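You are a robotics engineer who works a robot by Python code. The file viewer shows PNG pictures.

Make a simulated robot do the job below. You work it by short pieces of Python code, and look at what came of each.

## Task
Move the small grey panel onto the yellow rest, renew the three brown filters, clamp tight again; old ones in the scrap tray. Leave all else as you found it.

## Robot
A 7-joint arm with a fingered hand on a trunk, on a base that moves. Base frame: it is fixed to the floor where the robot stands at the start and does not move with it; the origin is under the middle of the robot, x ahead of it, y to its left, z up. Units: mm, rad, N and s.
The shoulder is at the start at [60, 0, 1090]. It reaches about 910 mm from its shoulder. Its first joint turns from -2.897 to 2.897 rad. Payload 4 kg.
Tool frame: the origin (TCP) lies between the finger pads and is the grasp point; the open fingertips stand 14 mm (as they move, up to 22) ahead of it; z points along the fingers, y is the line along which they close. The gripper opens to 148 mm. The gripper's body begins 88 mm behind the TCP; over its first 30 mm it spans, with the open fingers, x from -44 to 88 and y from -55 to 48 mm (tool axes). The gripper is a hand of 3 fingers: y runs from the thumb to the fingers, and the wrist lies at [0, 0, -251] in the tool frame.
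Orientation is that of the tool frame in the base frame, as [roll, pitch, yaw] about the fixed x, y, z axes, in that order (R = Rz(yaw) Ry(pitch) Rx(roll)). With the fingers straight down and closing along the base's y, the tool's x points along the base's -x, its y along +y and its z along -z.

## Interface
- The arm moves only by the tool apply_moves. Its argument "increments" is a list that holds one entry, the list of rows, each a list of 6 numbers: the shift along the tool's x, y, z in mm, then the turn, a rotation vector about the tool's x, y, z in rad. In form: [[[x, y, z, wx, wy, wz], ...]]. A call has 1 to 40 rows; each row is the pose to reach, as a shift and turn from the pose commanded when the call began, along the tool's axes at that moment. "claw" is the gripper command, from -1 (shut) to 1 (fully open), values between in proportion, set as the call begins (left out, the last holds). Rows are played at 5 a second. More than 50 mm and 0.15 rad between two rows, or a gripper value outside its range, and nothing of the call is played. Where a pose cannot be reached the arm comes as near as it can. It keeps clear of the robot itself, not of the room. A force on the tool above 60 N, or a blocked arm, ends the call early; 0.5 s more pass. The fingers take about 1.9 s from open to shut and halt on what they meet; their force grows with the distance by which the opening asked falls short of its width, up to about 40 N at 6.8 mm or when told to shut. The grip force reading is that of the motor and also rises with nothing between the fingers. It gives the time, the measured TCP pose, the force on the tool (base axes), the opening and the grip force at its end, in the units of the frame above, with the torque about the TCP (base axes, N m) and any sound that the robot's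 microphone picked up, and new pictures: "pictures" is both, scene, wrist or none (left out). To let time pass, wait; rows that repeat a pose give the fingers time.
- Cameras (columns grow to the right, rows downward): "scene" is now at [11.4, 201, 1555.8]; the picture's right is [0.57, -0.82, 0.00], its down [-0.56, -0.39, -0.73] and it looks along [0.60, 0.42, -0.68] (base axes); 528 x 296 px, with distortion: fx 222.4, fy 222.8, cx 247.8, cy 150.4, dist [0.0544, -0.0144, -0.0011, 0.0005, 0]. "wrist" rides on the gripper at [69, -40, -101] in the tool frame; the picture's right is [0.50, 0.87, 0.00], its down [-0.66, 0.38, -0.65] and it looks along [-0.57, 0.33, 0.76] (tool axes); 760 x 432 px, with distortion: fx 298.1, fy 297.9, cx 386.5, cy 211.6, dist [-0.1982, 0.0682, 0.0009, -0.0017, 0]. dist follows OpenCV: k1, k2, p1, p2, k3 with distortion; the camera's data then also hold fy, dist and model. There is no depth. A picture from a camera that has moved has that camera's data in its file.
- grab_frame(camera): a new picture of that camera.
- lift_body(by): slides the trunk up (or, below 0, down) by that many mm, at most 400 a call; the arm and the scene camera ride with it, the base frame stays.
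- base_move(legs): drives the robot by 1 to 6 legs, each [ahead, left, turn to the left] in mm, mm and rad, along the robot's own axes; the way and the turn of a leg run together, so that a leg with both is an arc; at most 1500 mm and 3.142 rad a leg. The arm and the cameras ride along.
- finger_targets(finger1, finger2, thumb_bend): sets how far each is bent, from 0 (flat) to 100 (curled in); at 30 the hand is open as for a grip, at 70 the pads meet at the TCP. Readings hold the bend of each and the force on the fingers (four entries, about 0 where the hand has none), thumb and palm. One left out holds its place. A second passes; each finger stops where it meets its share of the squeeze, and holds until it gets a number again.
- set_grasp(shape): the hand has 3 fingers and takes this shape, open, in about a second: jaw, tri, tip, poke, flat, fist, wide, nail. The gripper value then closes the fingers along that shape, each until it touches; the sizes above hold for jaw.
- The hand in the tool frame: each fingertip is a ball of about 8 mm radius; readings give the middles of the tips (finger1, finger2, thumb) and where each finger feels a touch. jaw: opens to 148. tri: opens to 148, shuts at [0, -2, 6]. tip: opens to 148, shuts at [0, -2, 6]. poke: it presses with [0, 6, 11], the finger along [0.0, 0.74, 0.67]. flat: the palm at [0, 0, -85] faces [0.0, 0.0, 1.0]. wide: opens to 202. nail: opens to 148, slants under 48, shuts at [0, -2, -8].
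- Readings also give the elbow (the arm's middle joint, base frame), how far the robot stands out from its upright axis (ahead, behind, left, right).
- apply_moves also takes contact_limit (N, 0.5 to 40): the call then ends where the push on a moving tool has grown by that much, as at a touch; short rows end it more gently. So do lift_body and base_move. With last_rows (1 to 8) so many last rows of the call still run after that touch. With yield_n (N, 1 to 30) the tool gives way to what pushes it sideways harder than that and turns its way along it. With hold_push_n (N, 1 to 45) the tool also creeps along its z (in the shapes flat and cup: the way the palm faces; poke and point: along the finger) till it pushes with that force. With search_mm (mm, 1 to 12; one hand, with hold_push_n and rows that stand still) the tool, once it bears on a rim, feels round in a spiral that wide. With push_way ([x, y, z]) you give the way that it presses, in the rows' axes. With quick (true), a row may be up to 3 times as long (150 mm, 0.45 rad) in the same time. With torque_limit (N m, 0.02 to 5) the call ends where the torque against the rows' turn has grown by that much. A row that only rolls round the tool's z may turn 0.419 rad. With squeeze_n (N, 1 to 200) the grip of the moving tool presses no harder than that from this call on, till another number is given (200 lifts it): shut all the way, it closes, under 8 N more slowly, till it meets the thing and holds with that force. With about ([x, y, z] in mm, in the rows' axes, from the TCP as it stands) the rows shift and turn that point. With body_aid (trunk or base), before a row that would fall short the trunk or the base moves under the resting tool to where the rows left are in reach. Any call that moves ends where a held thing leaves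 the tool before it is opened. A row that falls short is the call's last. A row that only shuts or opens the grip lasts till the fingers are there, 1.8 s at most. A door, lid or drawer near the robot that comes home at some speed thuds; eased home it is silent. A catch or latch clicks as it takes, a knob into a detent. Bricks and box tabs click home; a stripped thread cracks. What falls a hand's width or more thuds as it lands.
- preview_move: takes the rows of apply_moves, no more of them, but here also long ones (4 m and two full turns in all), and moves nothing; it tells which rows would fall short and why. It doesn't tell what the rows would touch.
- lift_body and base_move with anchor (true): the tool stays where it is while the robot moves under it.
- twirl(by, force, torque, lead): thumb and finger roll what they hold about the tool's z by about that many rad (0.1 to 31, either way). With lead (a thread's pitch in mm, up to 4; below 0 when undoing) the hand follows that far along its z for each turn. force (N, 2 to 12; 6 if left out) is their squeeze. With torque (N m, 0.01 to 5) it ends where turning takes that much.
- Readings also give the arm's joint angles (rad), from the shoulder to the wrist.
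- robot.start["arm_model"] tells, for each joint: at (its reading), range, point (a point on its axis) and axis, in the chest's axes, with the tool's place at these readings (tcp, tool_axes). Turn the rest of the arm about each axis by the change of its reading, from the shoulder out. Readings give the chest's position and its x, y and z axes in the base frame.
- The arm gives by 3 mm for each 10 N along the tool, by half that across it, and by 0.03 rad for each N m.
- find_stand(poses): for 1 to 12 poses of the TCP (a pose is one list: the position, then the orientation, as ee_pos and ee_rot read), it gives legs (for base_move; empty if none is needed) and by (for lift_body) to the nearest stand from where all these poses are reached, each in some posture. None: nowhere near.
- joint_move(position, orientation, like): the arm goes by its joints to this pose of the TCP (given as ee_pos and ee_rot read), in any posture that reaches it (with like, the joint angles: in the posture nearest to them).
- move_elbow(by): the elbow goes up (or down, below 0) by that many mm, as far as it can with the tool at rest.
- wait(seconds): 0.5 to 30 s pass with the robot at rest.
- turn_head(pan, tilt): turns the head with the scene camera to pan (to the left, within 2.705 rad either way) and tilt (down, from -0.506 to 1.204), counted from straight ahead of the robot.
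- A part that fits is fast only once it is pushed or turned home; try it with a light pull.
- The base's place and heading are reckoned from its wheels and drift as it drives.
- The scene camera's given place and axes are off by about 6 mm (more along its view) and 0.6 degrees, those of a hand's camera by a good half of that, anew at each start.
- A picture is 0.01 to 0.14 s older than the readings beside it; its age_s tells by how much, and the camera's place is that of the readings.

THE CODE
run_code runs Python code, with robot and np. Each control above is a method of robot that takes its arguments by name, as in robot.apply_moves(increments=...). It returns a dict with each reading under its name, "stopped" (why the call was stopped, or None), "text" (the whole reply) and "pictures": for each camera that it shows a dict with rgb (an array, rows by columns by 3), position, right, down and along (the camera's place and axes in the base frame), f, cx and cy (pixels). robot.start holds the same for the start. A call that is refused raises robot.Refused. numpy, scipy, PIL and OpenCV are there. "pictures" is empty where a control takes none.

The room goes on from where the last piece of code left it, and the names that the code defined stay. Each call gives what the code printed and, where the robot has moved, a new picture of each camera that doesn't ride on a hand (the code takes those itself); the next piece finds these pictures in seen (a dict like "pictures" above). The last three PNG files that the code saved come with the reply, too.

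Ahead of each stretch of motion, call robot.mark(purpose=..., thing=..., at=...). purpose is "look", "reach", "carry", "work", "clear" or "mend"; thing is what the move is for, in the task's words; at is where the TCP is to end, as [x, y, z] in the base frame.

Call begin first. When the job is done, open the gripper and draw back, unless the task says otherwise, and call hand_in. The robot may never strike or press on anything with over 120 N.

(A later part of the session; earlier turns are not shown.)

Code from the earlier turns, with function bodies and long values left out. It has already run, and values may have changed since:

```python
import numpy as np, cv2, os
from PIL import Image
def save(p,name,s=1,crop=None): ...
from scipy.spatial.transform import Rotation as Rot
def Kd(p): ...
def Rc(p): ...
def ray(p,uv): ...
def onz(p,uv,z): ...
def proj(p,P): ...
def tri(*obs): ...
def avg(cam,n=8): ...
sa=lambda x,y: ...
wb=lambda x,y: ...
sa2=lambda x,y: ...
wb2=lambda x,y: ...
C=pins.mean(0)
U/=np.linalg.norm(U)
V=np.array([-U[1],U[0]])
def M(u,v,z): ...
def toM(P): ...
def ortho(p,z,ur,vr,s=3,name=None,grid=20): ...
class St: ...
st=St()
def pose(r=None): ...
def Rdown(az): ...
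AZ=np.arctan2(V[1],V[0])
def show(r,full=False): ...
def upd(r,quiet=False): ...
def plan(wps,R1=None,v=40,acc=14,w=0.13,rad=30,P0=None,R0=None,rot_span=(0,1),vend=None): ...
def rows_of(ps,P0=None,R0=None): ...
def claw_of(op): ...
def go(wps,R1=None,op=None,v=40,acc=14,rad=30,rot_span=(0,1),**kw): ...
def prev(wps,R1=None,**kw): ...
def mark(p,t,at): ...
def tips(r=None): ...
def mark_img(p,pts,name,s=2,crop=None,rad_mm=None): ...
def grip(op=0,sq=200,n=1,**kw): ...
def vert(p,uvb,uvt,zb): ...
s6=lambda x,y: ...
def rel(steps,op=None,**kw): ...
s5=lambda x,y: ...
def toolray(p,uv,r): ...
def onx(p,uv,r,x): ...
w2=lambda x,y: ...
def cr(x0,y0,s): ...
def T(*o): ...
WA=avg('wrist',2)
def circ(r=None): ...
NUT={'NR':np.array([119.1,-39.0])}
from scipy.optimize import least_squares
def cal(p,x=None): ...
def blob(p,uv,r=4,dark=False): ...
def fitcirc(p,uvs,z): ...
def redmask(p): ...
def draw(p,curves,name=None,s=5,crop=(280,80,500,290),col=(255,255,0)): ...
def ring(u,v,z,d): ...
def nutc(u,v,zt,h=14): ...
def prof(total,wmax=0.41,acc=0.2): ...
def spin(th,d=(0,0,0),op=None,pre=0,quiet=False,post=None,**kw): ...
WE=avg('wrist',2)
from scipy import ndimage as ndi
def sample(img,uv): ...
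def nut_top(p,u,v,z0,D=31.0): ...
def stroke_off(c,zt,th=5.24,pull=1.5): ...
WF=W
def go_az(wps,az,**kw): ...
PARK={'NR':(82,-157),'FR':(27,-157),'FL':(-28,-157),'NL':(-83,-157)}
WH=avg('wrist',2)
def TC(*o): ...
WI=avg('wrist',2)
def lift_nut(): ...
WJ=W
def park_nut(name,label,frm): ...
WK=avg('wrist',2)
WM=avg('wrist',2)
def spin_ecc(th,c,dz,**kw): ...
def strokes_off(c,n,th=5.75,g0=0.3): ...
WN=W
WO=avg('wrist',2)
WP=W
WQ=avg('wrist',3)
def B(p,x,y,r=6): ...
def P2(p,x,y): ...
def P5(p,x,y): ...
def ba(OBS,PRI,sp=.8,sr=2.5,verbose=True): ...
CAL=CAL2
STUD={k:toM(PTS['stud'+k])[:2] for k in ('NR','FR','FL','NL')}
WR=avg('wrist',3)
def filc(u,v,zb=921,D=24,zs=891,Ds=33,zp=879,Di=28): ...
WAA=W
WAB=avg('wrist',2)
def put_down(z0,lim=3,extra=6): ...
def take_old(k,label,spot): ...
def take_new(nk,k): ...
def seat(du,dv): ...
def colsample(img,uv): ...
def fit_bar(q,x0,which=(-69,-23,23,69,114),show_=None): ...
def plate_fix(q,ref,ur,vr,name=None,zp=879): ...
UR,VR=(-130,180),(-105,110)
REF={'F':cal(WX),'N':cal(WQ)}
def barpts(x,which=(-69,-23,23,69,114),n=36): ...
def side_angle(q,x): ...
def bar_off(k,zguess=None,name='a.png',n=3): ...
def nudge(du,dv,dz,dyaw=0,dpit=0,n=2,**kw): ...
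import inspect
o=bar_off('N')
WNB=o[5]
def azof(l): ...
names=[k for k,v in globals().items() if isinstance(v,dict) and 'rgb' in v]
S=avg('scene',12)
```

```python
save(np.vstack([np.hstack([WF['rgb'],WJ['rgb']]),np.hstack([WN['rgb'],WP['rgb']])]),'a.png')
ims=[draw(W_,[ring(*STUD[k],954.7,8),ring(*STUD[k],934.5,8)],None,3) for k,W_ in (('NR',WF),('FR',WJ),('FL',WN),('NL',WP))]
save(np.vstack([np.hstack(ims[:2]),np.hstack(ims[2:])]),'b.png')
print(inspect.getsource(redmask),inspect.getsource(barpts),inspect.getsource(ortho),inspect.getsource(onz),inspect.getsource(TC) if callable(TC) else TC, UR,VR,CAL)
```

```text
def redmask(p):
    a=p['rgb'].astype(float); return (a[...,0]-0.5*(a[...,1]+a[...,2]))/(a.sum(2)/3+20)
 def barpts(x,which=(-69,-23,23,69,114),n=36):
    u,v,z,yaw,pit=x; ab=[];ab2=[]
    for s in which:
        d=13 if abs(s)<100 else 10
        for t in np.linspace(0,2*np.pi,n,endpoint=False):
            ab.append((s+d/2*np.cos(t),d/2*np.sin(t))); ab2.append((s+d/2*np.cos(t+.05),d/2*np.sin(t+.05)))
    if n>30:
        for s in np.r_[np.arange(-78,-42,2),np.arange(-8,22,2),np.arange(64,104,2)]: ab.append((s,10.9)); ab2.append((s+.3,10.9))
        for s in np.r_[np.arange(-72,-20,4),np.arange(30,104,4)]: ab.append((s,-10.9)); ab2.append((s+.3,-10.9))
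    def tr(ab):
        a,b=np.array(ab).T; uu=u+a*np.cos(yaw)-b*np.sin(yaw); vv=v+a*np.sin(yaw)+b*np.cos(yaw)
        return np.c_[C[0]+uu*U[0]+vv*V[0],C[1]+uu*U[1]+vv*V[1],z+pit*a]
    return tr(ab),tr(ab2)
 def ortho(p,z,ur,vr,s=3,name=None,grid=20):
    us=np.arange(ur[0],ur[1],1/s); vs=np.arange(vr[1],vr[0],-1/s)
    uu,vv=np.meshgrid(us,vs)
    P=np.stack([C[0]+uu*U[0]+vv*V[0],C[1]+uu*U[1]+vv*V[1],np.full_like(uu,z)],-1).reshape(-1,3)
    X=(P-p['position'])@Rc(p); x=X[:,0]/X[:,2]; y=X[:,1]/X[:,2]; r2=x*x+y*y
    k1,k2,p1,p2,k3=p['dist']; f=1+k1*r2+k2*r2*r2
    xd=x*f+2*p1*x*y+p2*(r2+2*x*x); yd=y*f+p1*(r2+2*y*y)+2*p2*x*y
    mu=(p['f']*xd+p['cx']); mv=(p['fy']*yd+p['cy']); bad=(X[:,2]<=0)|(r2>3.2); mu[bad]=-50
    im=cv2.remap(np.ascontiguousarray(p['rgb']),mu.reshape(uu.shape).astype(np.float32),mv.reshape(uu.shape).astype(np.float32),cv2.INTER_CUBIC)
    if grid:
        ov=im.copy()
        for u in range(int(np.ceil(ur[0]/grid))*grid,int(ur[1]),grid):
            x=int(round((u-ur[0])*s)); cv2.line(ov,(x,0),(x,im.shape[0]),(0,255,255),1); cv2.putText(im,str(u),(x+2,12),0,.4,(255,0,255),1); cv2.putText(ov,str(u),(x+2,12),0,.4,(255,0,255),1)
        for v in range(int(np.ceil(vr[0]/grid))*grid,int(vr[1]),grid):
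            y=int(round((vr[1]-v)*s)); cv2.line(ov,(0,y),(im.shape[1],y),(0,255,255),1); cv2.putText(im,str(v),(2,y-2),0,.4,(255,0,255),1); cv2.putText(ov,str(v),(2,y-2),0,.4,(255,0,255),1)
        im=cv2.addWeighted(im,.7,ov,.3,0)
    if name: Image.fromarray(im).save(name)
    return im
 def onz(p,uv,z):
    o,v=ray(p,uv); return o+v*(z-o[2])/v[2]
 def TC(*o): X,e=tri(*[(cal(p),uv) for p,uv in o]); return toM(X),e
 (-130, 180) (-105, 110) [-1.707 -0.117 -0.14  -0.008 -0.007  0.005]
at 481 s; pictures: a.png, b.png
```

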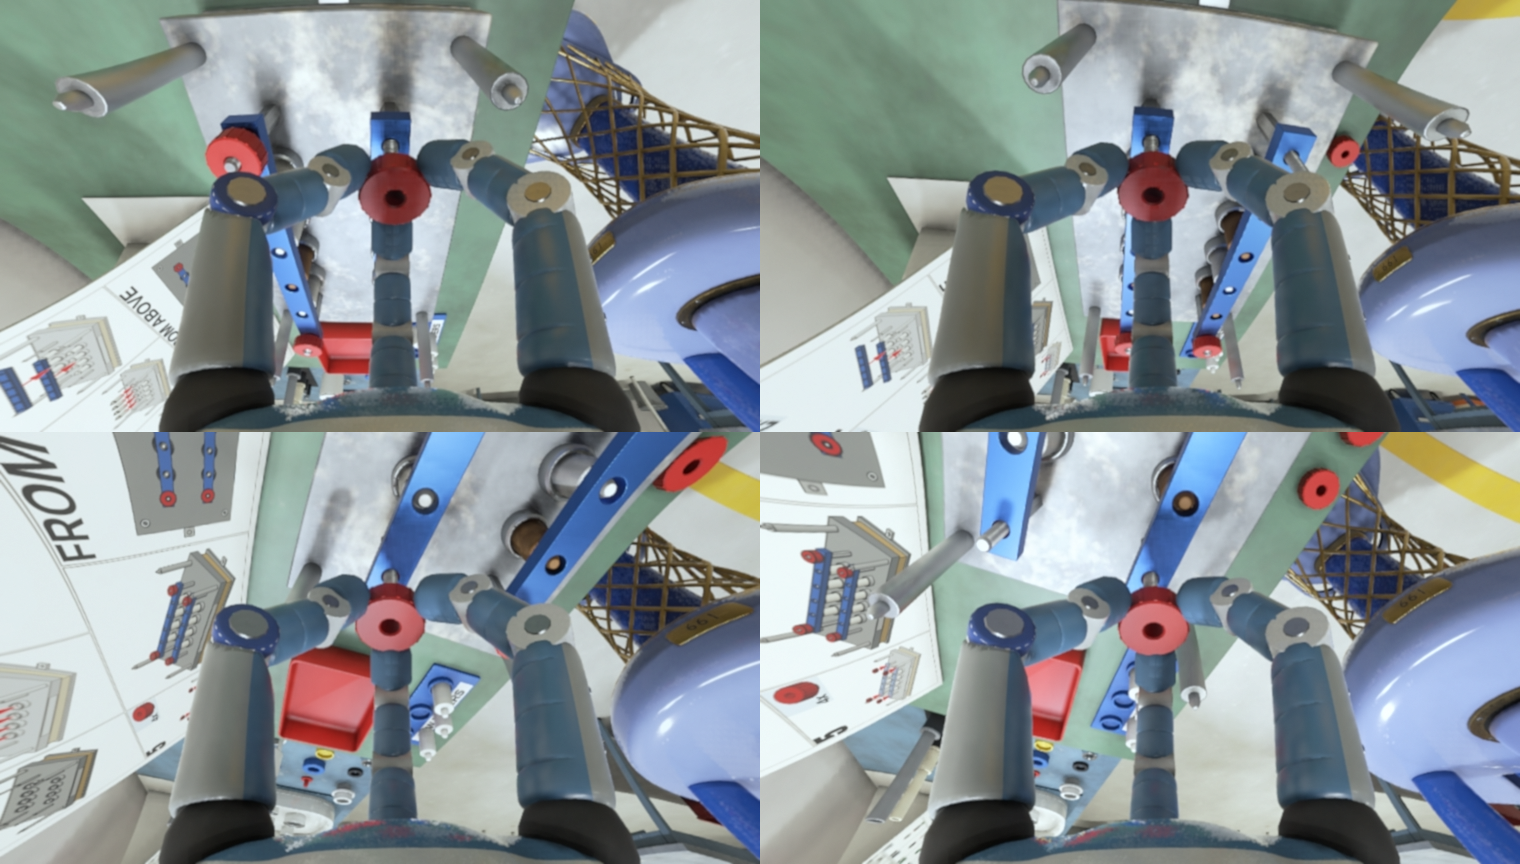

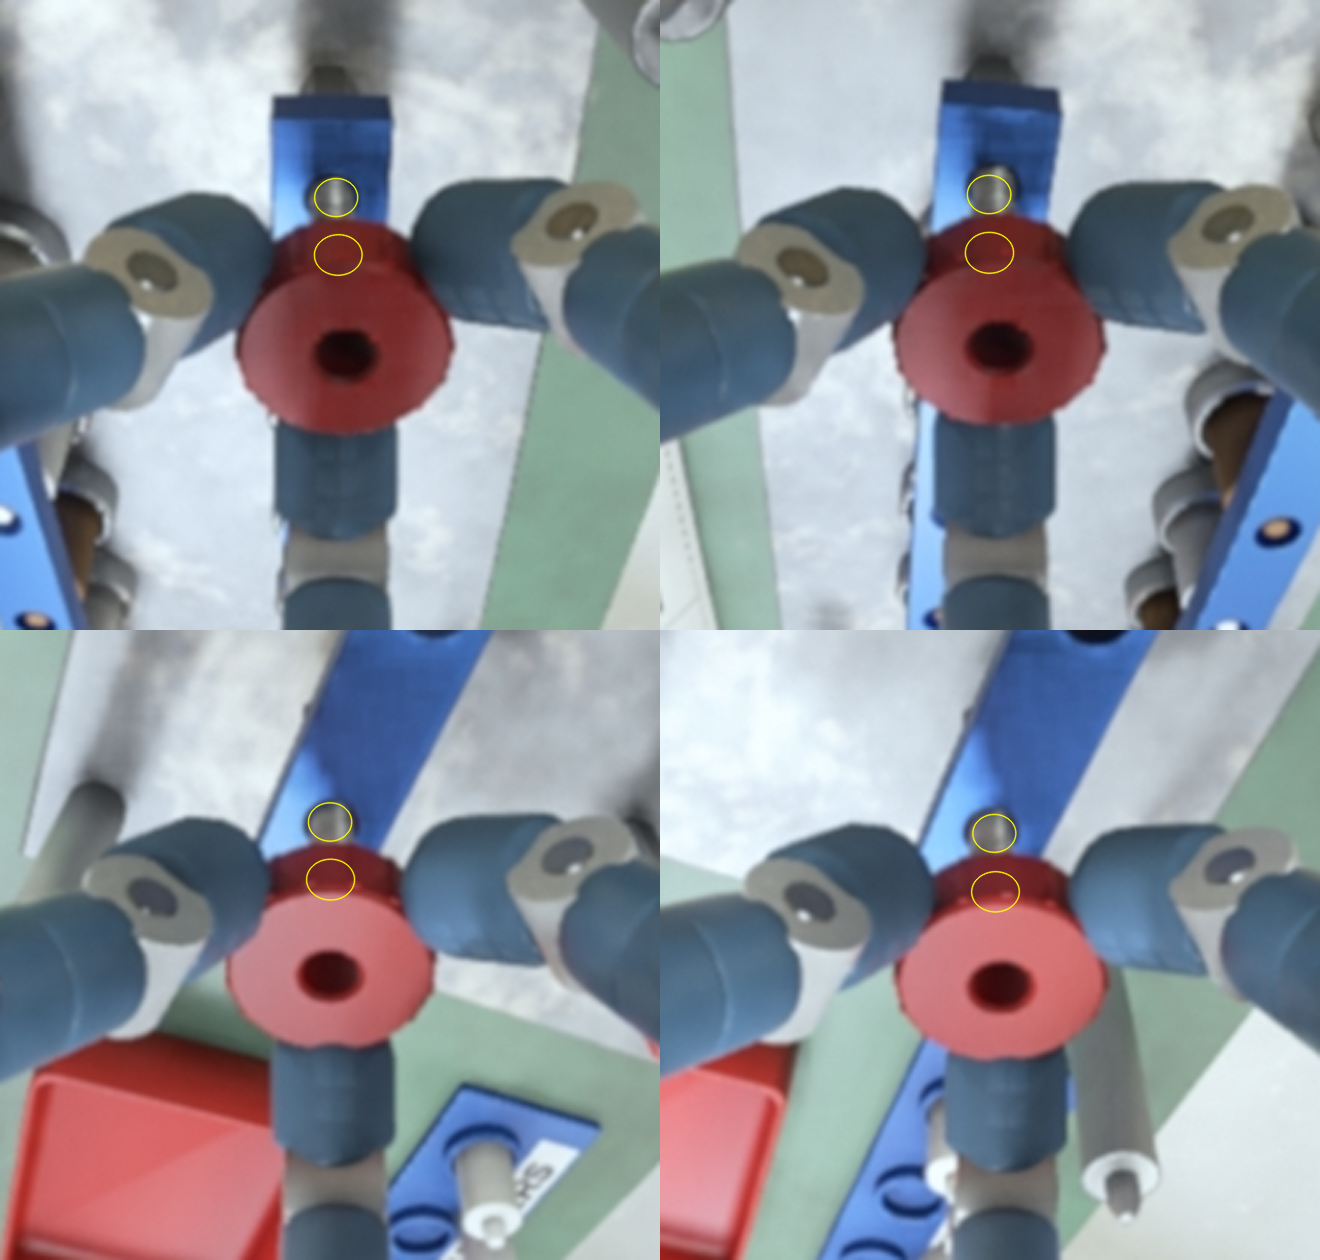

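```python
def nutpts(x,n=48,D=30.6,H=14.5):
    u,v,z,a,b=x; out=[];out2=[];kind=[]
    for d,dz,kd in ((D,0,0),(9.5,0,1),(D,-H,2)):
        for t in np.linspace(0,2*np.pi,n,endpoint=False):
            for o,tt in ((out,t),(out2,t+.03)):
                c,s=d/2*np.cos(tt),d/2*np.sin(tt); o.append(M(u+c+a*dz,v+s+b*dz,z+dz-a*c-b*s))
            kind.append((kd,t))
    return np.array(out),np.array(out2),np.array(kind)
def fit_nut(q,x0,name=None,tilt=.03,zsig=3,search=3):
    rm=ndi.gaussian_filter(redmask(q),.5); red=ndi.gaussian_filter(np.log(q['rgb'][...,0].astype(float)+20),.5)
    o=toM(q['position']); x=np.array([*x0[:3],0,0],float); a0=np.arctan2(x[1]-o[1],x[0]-o[0])
    K=nutpts(x)[2]; rel_=np.abs((K[:,1]-a0+np.pi)%(2*np.pi)-np.pi)
    use=((K[:,0]==0)&(rel_<1.55))|(K[:,0]==1)|((K[:,0]==2)&(rel_>2.45))
    hole=K[use,0]==1
    def geo(x):
        A,B,_=nutpts(x); a=proj(q,A[use]); t=proj(q,B[use])-a; t/=np.linalg.norm(t,axis=1)[:,None]; n=np.c_[t[:,1],-t[:,0]]
        c=proj(q,[M(*x[:3])])[0]; cb=proj(q,[M(x[0],x[1],x[2]-14.5)])[0]
        cc=np.where((K[use,0]==2)[:,None],cb,c); n*=np.sign(((a-cc)*n).sum(1))[:,None]; return a,n
    def S(img,p): return ndi.map_coordinates(img,[p[...,1],p[...,0]],order=1,mode='nearest')
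    def edge(p,n,d,hole):
        return np.where(hole,(S(red,p+n*d)-S(red,p-n*d))*.8,S(rm,p-n*d)-S(rm,p+n*d))
    best=None
    for du in np.arange(-search,search+.1,.75):
        for dv in np.arange(-search,search+.1,.75):
            a,n=geo(x+[du,dv,0,0,0]); sc=edge(a,n,1.5,hole).mean()
            if best is None or sc>best[0]: best=(sc,du,dv)
    x[:2]+=best[1:]
    for rng in (3,2):
        a,n=geo(x); ss=np.arange(-rng,rng+.01,.1); g=edge(a[:,None]+n[:,None]*ss[None,:,None],n[:,None],.7,hole[:,None])
        j=g.argmax(1); w=np.clip(g.max(1)/.12,0,1)*(j>0)*(j<len(ss)-1)*np.where(hole,.45,1); tgt=a+n*ss[j][:,None]
        f=lambda y:np.r_[((proj(q,nutpts(y)[0][use])-tgt)*n).sum(1)*w/.4,y[3]/tilt,y[4]/tilt,(y[2]-x0[2])/zsig]
        x=least_squares(f,x,loss='soft_l1',x_scale=[1,1,1,.02,.02]).x
    if name is not None:
        s=5; cr_=(280,80,500,290); im=cv2.resize(q['rgb'][cr_[1]:cr_[3],cr_[0]:cr_[2]],None,fx=s,fy=s,interpolation=cv2.INTER_CUBIC)
        for p_ in (proj(q,nutpts(x)[0][use])-cr_[:2]+.5)*s-.5: cv2.circle(im,(int(round(p_[0])),int(round(p_[1]))),2,(255,255,0),-1)
        st.im=im
        if name: Image.fromarray(im).save(name)
    return x
# test on the stored pictures
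for nm,W_,x0 in (('WF',WF,(120,-39,978)),('WJ',WJ,(120,45,978)),('WN',WN,(-108,45,978)),('WP',WP,(-108,-38,978)),('WH',WH,(82,-155,836)),('WK',WK,(27,-155,836))):
    x=fit_nut(cal(W_),x0,''); R_=Rc(W_); 
    Rt=R_@np.array([[.5,.866,0],[-.66,.38,-.65],[-.57,.33,.76]]); tcp=np.array(W_['position'])-Rt@np.array([69,-40,-101.])
    print(nm,x,'tcp~',toM(tcp))
mark('reach','red nut (near right)',M(*PARK['NR'],837.5))
st.az=-0.028
r=go_az([M(6,-39,985),M(81.9,-155.2,985),M(81.9,-155.2,862)],0.0,op=44,rad=60)
W=avg('wrist',3); P=toM(pose()[0]); x=fit_nut(cal(W),(*PARK['NR'],836.5),'a.png',zsig=.7); print(x,x[:3]-P)
```

```text
WF [116.325 -39.691 977.826   0.047  -0.034] tcp~ [119.1 -38.7 981.2]
WJ [115.039  42.974 974.16    0.054  -0.013] tcp~ [118.5  43.2 980.2]
WN [-113.614   44.313  974.026    0.023    0.015] tcp~ [-109.4   44.5  981.1]
WP [-112.674  -40.151  975.419    0.016    0.028] tcp~ [-108.3  -38.2  980.7]
WH [  83.372 -154.817  833.537   -0.018   -0.013] tcp~ [  82.1 -156.5  835.8]
WK [  28.637 -153.763  833.806   -0.042   -0.023] tcp~ [  26.5 -155.3  838.2]
t 484.0 stopped None | pos [421.1, 193.5, 861.6] M [  78.3 -154.3  861.6] az-AZ -0.002 tilt [0.    0.002] | F [-0.1, -0.6, 0.3] T [0.01, 0.01, 0.01] | open 44.6 grip 0.2 ff [0.0, 0.0, 0.0, 0.1, 0.0, 0.0]
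    joints allow a turn about the tool's z of: [4.538, -3.665]
[  82.824 -155.453  833.202   -0.026   -0.015] [  4.524  -1.153 -28.398]
at 484 s; pictures: scene, a.png
```

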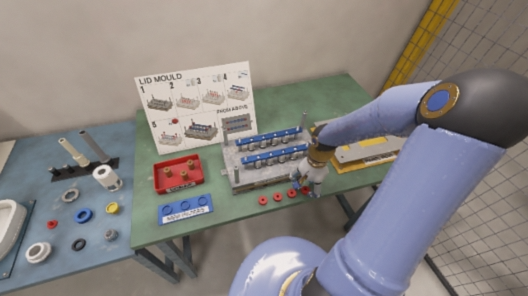

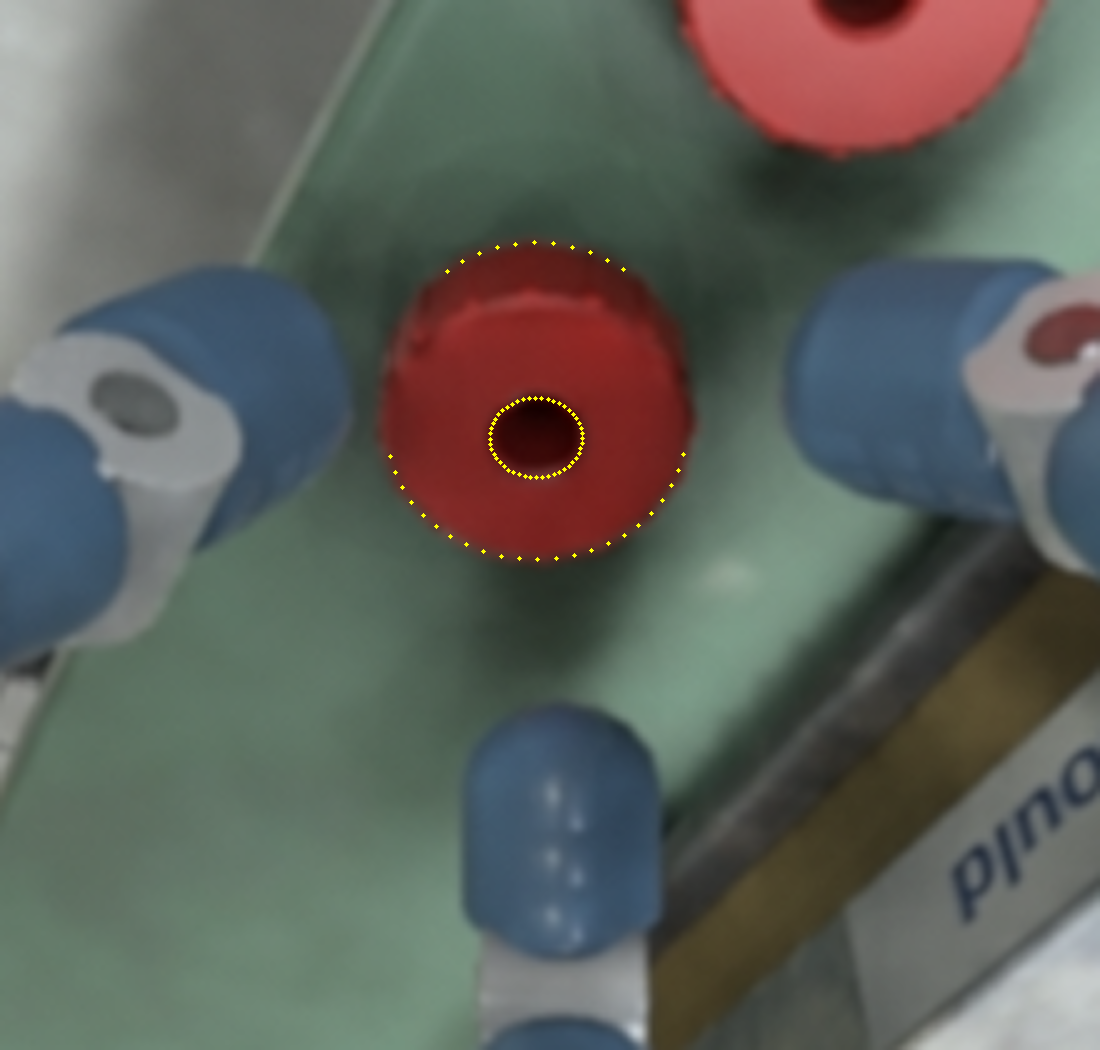

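```python
WCA=W
def holec(p,X,r=7):
    q=cal(p); c=proj(q,[X])[0]; a=p['rgb'][...,0].astype(float)
    rr=np.linalg.norm(proj(q,[X+np.array([*(U*r),0])])[0]-c); rr=max(rr,np.linalg.norm(proj(q,[X+np.array([*(V*r),0])])[0]-c))
    yy,xx=np.mgrid[:a.shape[0],:a.shape[1]]
    for it in range(4):
        m=(xx-c[0])**2+(yy-c[1])**2<rr**2; hi=np.percentile(a[m],85); lo=a[m].min(); w=np.clip((hi-a-.25*(hi-lo))/(.25*(hi-lo)),0,1)*m
        c=np.array([(w*xx).sum(),(w*yy).sum()])/w.sum()
    return c
X=M(82,-155,835)
obs=[(p_,holec(p_,X)) for p_ in (WCA,WH,WK,WNB,WQ,WR,WAB,WAA)]
for p_,c in obs: print(c.round(1),toM(onz(cal(p_),c,835)))
print(TC(*obs))
# nut on stud in the as-found pictures
for k,W_ in (('NR',WA),('FR',WI),('FL',WM),('NL',WO)):
    print(k,fit_nut(cal(W_),(*NUT[k],950.5),'',zsig=3),NUT[k])
    globals()['im_'+k]=st.im
save(np.vstack([np.hstack([im_NR,im_FR]),np.hstack([im_FL,im_NL])]),'a.png',.65)
save(WJ,'b.png',6,(440,90,640,220))
```

```text
[387.  166.3] [  81.3 -156.2  835. ]
[394.4 197.3] [  81.8 -155.8  835. ]
[340.6 262.5] [  82.1 -156.1  835. ]
[211.4 126. ] [  82.  -157.6  835. ]
[230.8 105.9] [  80.8 -156.8  835. ]
[207.6 122.8] [  81.2 -156.4  835. ]
[201.7 107.1] [  81.4 -157.6  835. ]
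[219.7  93.2] [  81.5 -156.7  835. ]
(array([  80.5, -156.5,  836.4]), [0.1, 0.3, 0.1, 0.6, 0.5, 0.6, 0.5, 0.4])
NR [121.595 -39.361 948.701  -0.022  -0.006] [119.1 -39. ]
FR [118.352  43.413 950.673   0.008   0.005] [119.7  45.1]
FL [-109.147   44.654  948.805   -0.011    0.002] [-107.5   45.9]
NL [-110.085  -39.252  949.239    0.013    0.008] [-108.5  -37.2]
at 484 s; pictures: a.png, b.png
```

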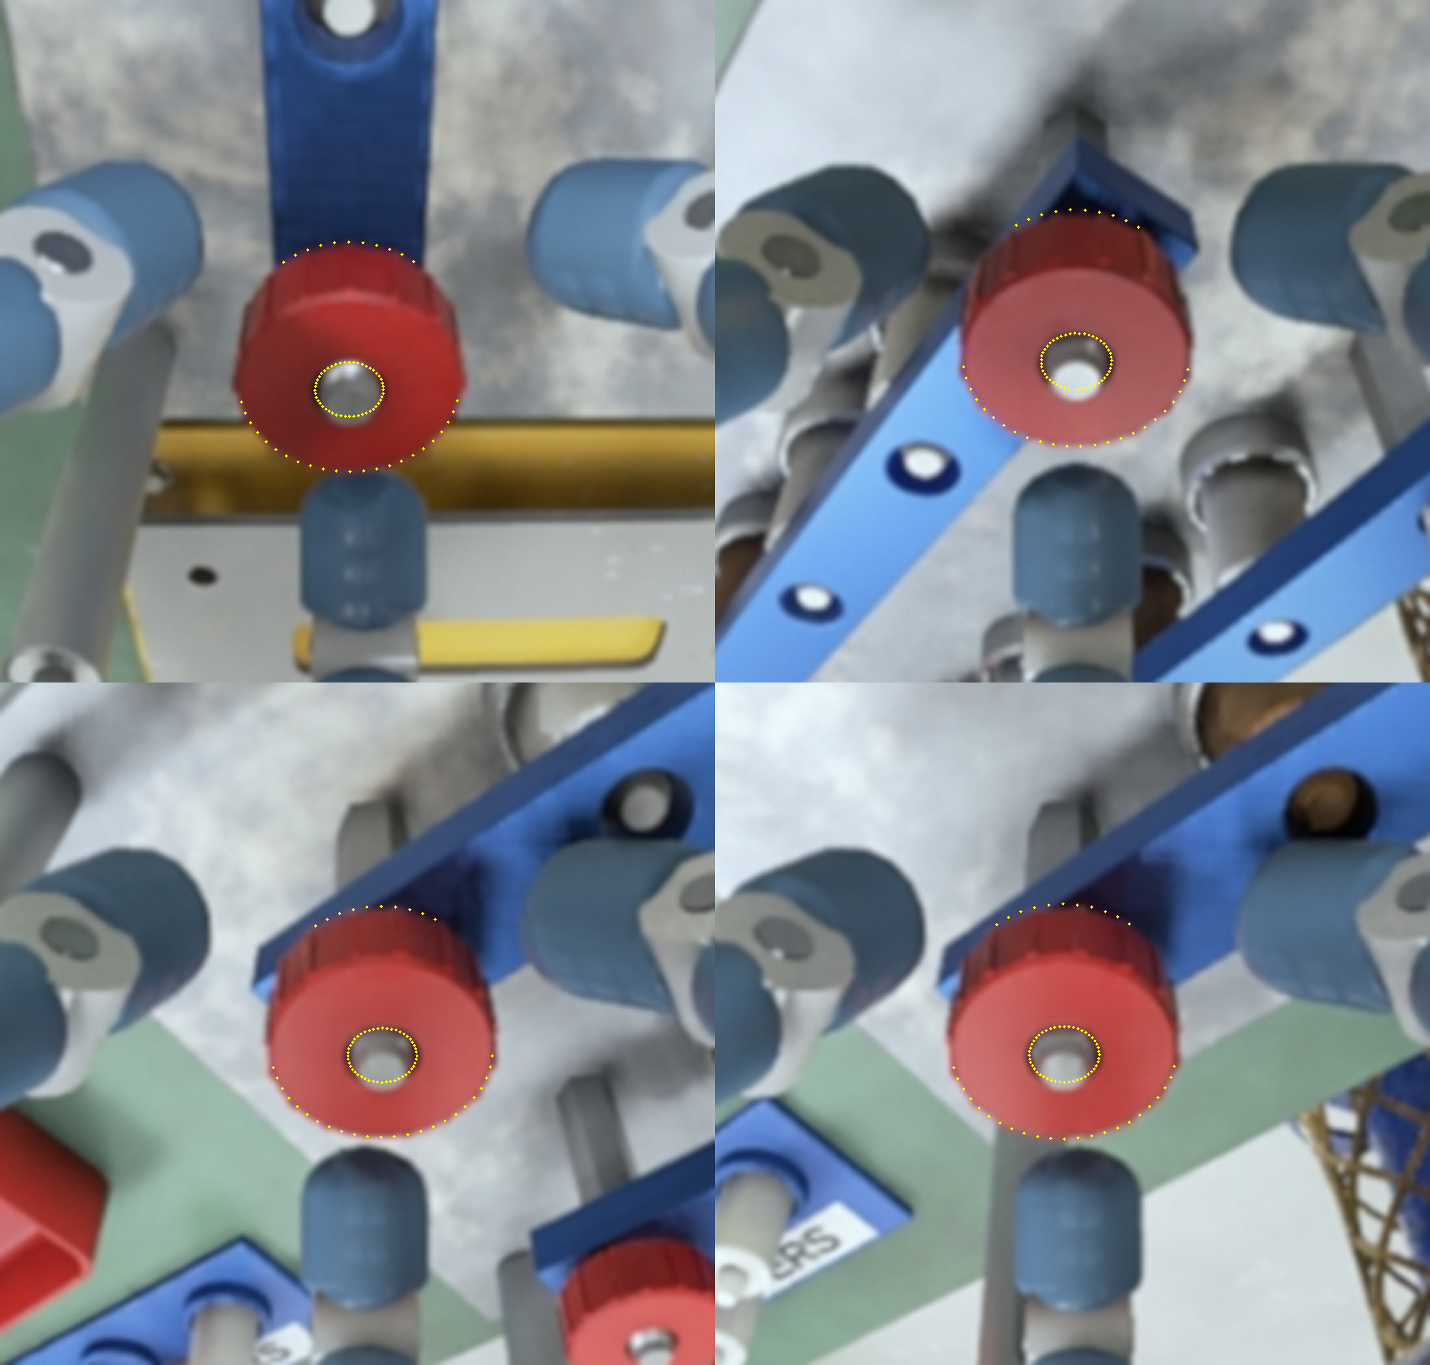

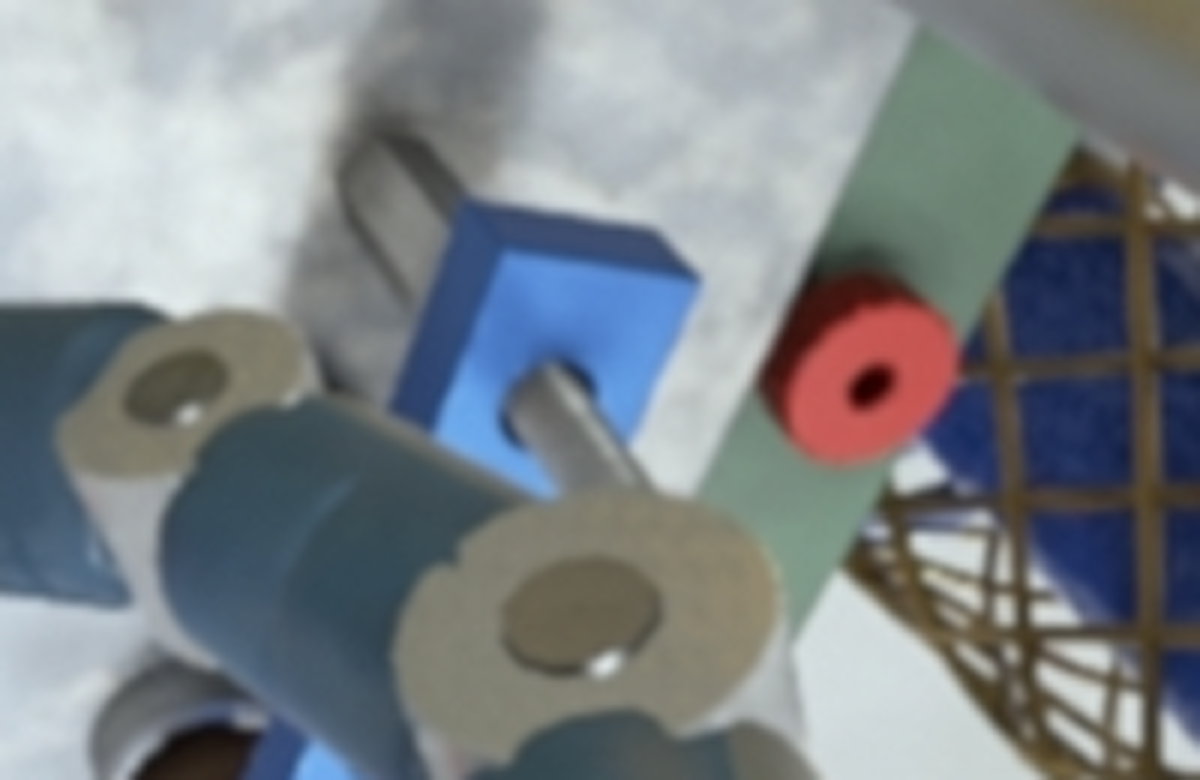

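```python
nutpts.__defaults__=(48,30.05,14.0)
x=fit_nut(cal(WCA),(81,-156.5,836.4),None,zsig=.7); P=toM(pose()[0]); d=x[:3]-P; print(x,d)
du,dv,dz=d[0],d[1]+1.2,d[2]+1.3
r=rel([(du*.7,dv*.7,dz*.25),(du,dv,dz*.55),(du,dv,dz*.82),(du,dv,dz)],contact_limit=3)
W=avg('wrist',3); P=toM(pose()[0]); x=fit_nut(cal(W),(81,-156.5,836.4),'a.png',zsig=1.5); print(x,x[:3]-P)
```

```text
[  81.436 -156.258  835.843   -0.013   -0.009] [  3.136  -1.958 -25.757]
t 485.4 stopped None | pos [422.3, 189.2, 836.9] M [  82.8 -154.3  836.9] az-AZ -0.002 tilt [0.    0.002] | F [-0.7, 0.4, -0.5] T [0.01, 0.01, 0.02] | open 44.6 grip 0.1 ff [0.0, 0.1, 0.0, 0.1, 0.1, 0.1]
    joints allow a turn about the tool's z of: [4.538, -3.665]
[  82.207 -155.464  837.363   -0.023   -0.027] [-0.593 -1.164  0.463]
at 485 s; pictures: scene, a.png
```

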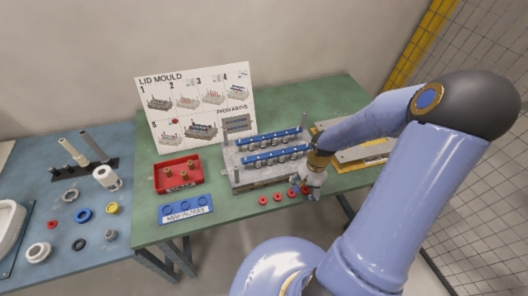

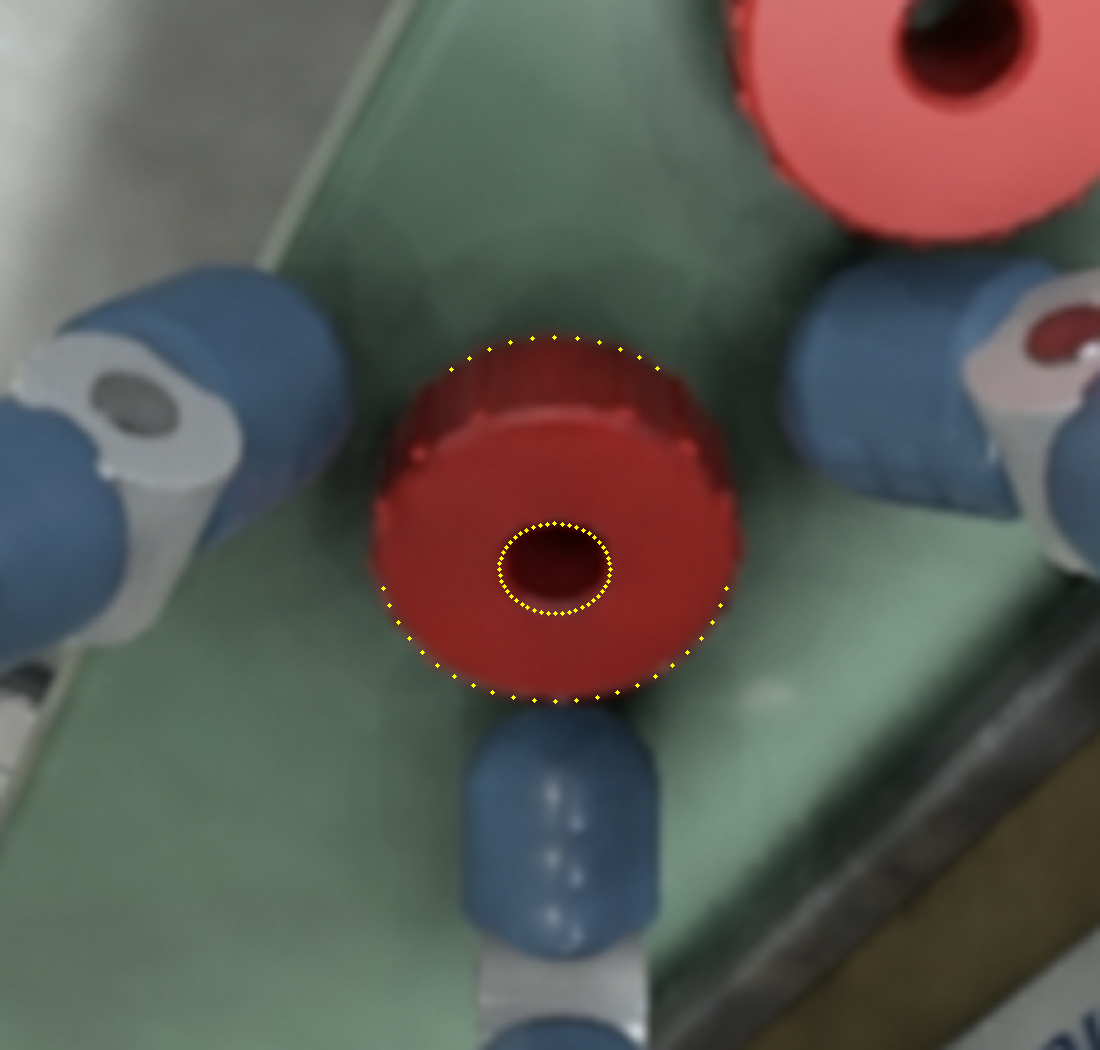

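```python
r=grip(0,10); circ()
mark('carry','red nut (near right)',M(*STUD['NR'],957))
def carry_nut(k,az):
    P=toM(pose()[0]); s=STUD[k]
    return go_az([M(P[0],P[1],1004),M(s[0],s[1],1004),M(s[0],s[1],979)],az,rad=60,rot_span=(.2,.98))
if r['opening']>18 and min(r['finger forces'][i] for i in (0,1,4))>2:
    r=carry_nut('NR',2.7); circ()
    W=avg('wrist',4); P=toM(pose()[0]); x=fit_nut(cal(W),(P[0],P[1],P[2]-.5),'a.png',zsig=1); print(x,x[:3]-P)
    draw(W,[ring(*STUD['NR'],934.5,8),ring(x[0],x[1],934.5,8)],'b.png')
```

```text
t 486.7 stopped None | pos [422.4, 189.1, 836.8] M [  82.9 -154.3  836.8] az-AZ -0.002 tilt [0.    0.002] | F [0.4, 0.0, -0.2] T [-0.01, -0.02, -0.01] | open 26.6 grip 6.9 ff [3.8, 2.8, 0.0, 0.0, 3.7, 0.1]
    mean force: [0.18, 0.1, 0.27]
    touch: [[12.7, 7.4, 5.5], [-12.4, 6.2, 5.7], [0.8, -16.2, 5.5]]
    joints allow a turn about the tool's z of: [4.538, -3.665]
centre of tips: tool [ 0.  -1.2  5.7] radius 20.5 M [  82.9 -155.5  831.1]
t 492.3 stopped None | pos [543.1, 185.5, 978.5] M [119.2 -39.1 978.5] az-AZ 2.704 tilt [0.    0.003] | F [-0.6, 0.5, -0.4] T [-0.03, -0.02, 0.03] | open 26.2 grip 7.1 ff [7.1, 4.8, 0.0, 0.0, 8.1, 0.0]
    touch: [[11.4, 5.3, 5.4], [-12.9, 6.7, 5.1], [0.2, -15.1, 5.9]]
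    joints allow a turn about the tool's z of: [6.283, -0.698]
centre of tips: tool [-0.1 -1.2  5.5] radius 20.5 M [119.6 -38.  973. ]
[117.124 -39.092 977.867   0.047  -0.   ] [-2.076  0.008 -0.633]
at 492 s; pictures: scene, a.png, b.png
```

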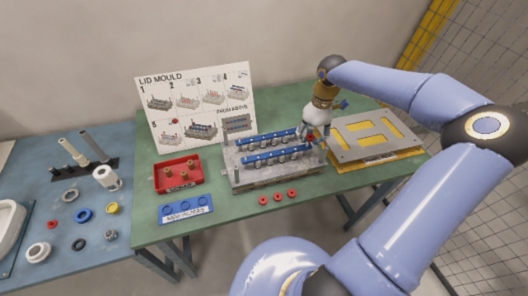

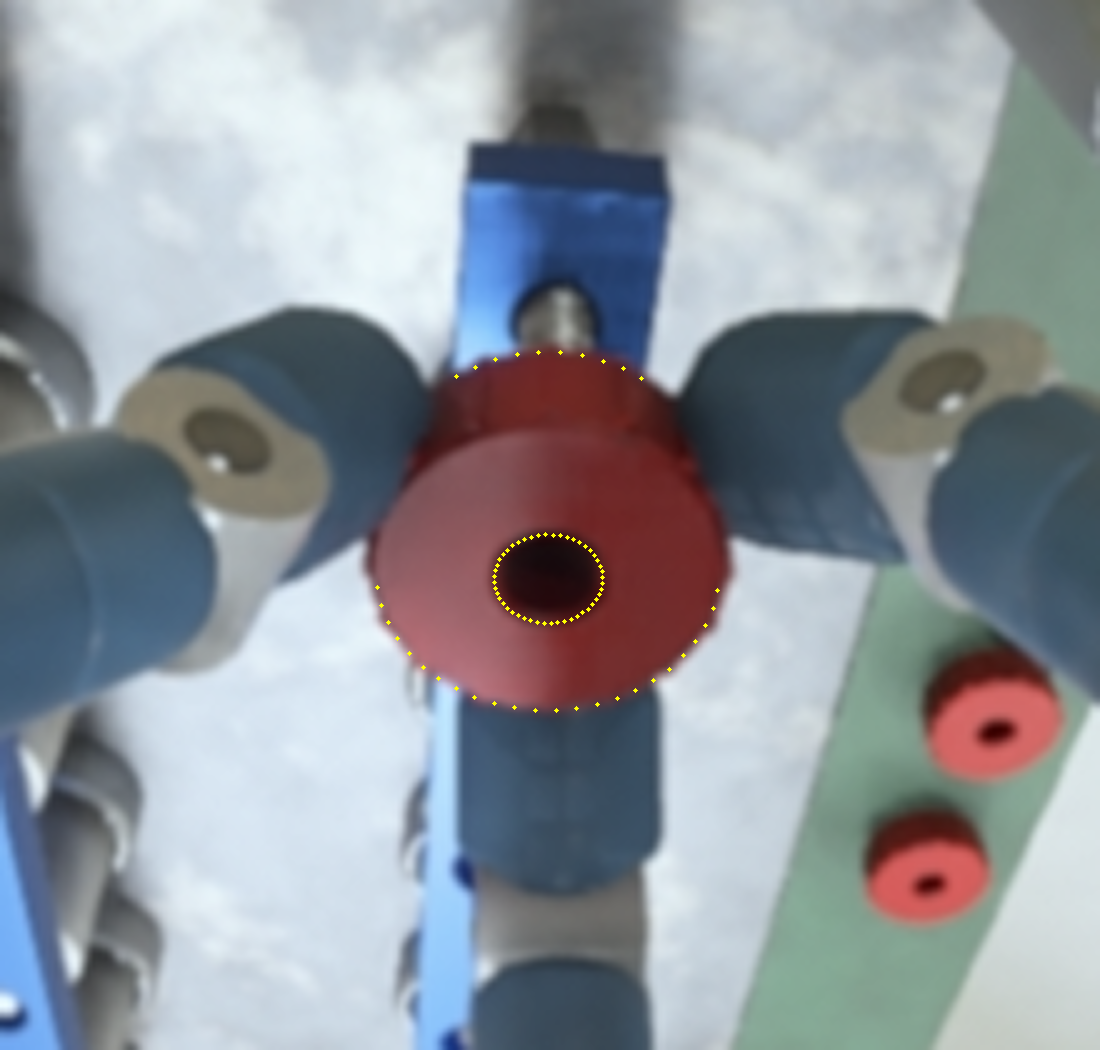

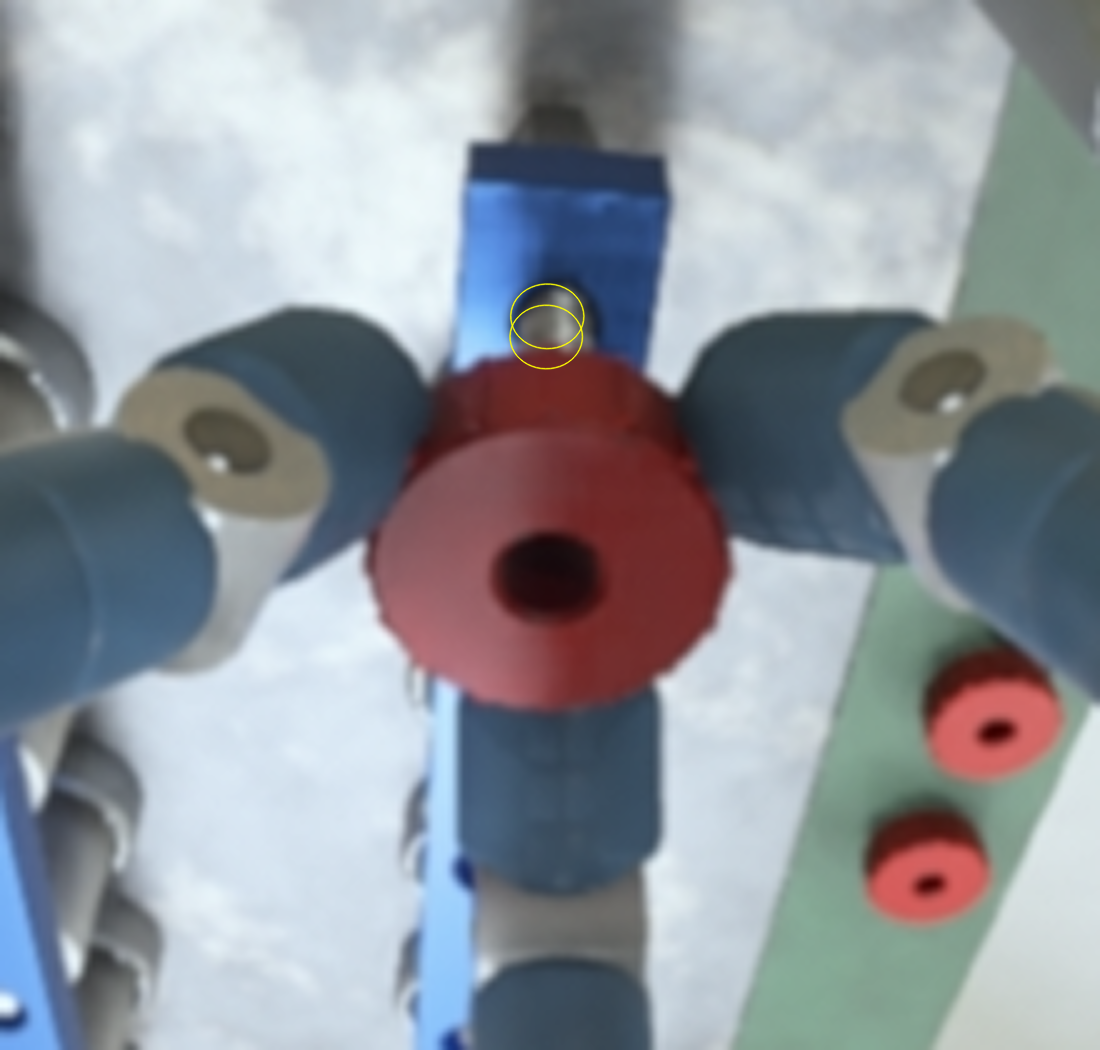

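```python
WCB=W
def side(q,s,zr=(925,962),w=14,sc=12):
    o=toM(q['position']); d=np.array([s[0]-o[0],s[1]-o[1]]); rg=np.linalg.norm(d); d/=rg; n=np.array([d[1],-d[0]])
    ls=np.arange(-w,w,1/sc); zs=np.arange(zr[1],zr[0],-1/sc); L,Z=np.meshgrid(ls,zs)
    uu=s[0]+L*n[0]; vv=s[1]+L*n[1]
    Pp=np.stack([C[0]+uu*U[0]+vv*V[0],C[1]+uu*U[1]+vv*V[1],Z],-1).reshape(-1,3); px=proj(q,Pp).reshape(*L.shape,2).astype(np.float32)
    im=cv2.remap(np.ascontiguousarray(q['rgb']),px[...,0],px[...,1],cv2.INTER_CUBIC)
    # stud edges: blue background against grey steel
    a=im.astype(float); b=(a[...,2]-a[...,0])/(a.sum(2)/3+25)
    for l in (-4,4): 
        for y in range(0,im.shape[0],12): im[y:y+5,int(round((l+w)*sc))]=(255,255,0)
    return im,b,ls,zs,n,rg
def bearing(q,s,zr):
    im,b,ls,zs,n,rg=side(q,s); pr=b[(zs>zr[0])&(zs<zr[1])].mean(0); g=np.gradient(ndi.gaussian_filter1d(pr,3))
    L=ls[np.argmin(np.where((ls>-7)&(ls<-1.5),g,9))]; R_=ls[np.argmax(np.where((ls<7)&(ls>1.5),g,-9))]
    return im,(L+R_)/2,R_-L,n
q=cal(WCB); qF=plate_fix(cal(WF),q,(20,185),UR and (-105,110)); qJ=plate_fix(cal(WJ),q,(20,185),(-105,110)); qE=plate_fix(cal(WE),q,(20,185),(-105,110))
ims=[]
for nm,q_,k in (('now',q,'NR'),('F',qF,'NR'),('J',qJ,'NR'),('now',q,'FR'),('J',qJ,'FR')):
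    im,off,wd,n=bearing(q_,STUD[k],(936,941)); print(nm,k,'off %.2f width %.2f'%(off,wd),n.round(2)); ims.append(im)
save(np.hstack(ims),'a.png'); save(WCB,'b.png',1.5)
```

```text
plate fix [-1.617 -2.268 -0.286 -0.001] n 214 rms 0.06
  plate fix [-1.736  0.009  1.082 -0.001] n 165 rms 0.16
  plate fix [-0.3   -0.093 -0.542 -0.001] n 186 rms 0.06
now NR off -1.00 width 8.33 [-0.09  1.  ]
F NR off -1.37 width 8.42 [-0.01  1.  ]
J NR off 0.63 width 8.08 [-0.76  0.65]
now FR off -1.25 width 8.00 [0.7  0.71]
J FR off -0.58 width 8.33 [-0.09  1.  ]
at 492 s; pictures: a.png, b.png
```

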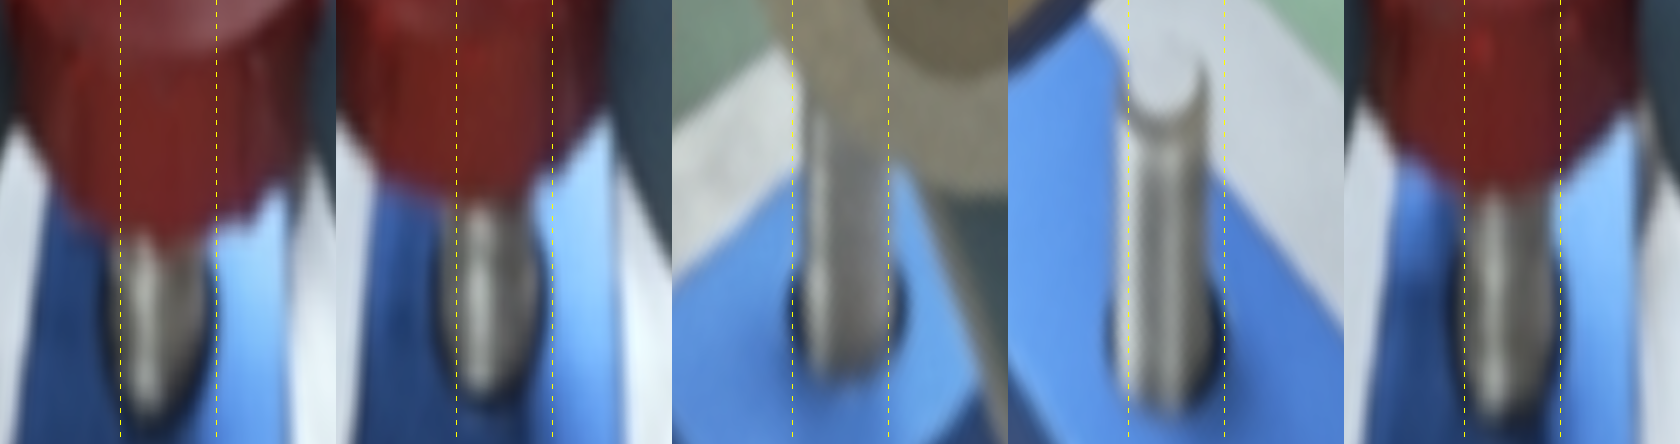

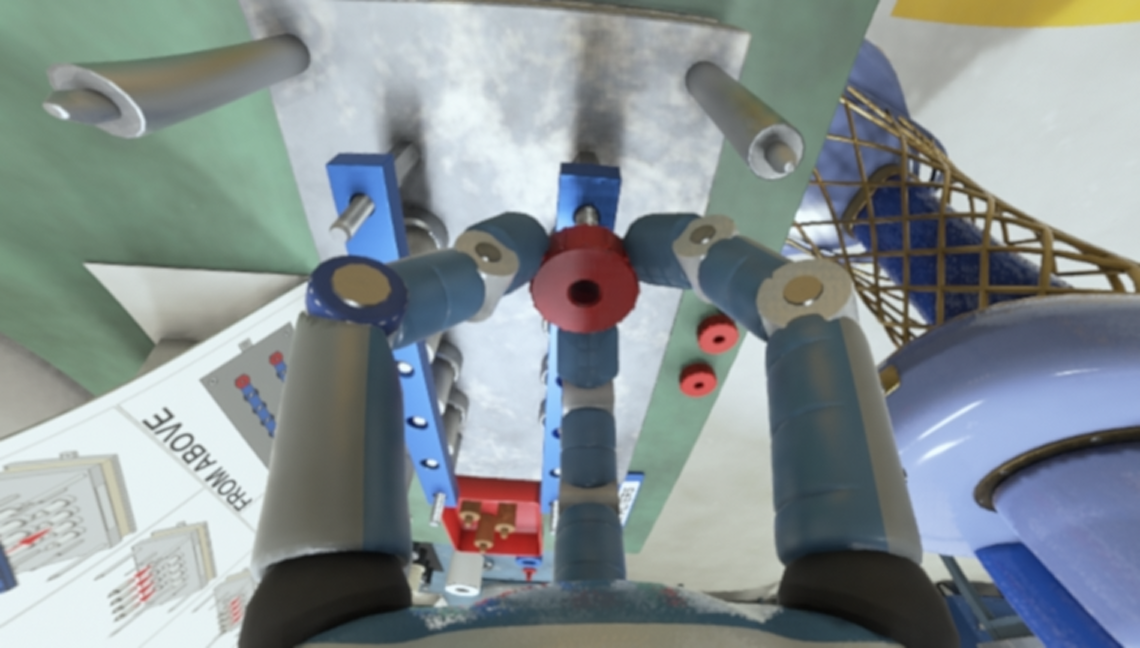

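```python
RREF=cal(WCB); SR={'NR':np.array([118.1,-40.2]),'FR':np.array([118.7,44.1])}
def nut_off(k,ref,S,rng,name='a.png',zs=1):
    W=avg('wrist',3); q=plate_fix(cal(W),ref,*rng)
    Rt=Rc(W)@np.array([[.5,.866,0],[-.66,.38,-.65],[-.57,.33,.76]]); tcp=toM(np.array(W['position'])-Rt@np.array([69,-40,-101.])+np.array(q['position'])-np.array(cal(W)['position']))
    x=fit_nut(q,(tcp[0],tcp[1],tcp[2]-st.nz),name,zsig=zs)
    print('nut',x.round(3),'tcp',tcp,'| nut - stud: du %.2f dv %.2f top z %.1f'%(x[0]-S[0],x[1]-S[1],x[2])); st.W=W; st.q=q
    return x[0]-S[0],x[1]-S[1],x[2]
RR=((20,185),(-105,110)); st.nz=0.5
r=nudge(1.1,-1.1,-4)
o=nut_off('NR',RREF,SR['NR'],RR)
```

```text
t 493.0 stopped None | pos [543.3, 183.8, 973.4] M [120.9 -39.4 973.4] az-AZ 2.703 tilt [0.001 0.005] | F [-0.3, 0.4, -0.5] T [0.0, 0.02, -0.02] | open 26.3 grip 7.0 ff [7.0, 4.9, 0.1, 0.0, 8.1, 0.0]
    touch: [[12.0, 6.1, 5.4], [-12.7, 6.1, 5.3], [0.7, -16.1, 6.5]]
    joints allow a turn about the tool's z of: [6.283, -0.698]
  plate fix [-0.5   -1.223  0.77  -0.001] n 232 rms 0.06
nut [118.952 -38.205 974.159   0.043   0.001] tcp [118.4 -39.9 975.3] | nut - stud: du 0.85 dv 1.99 top z 974.2
at 493 s; pictures: scene, a.png
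```

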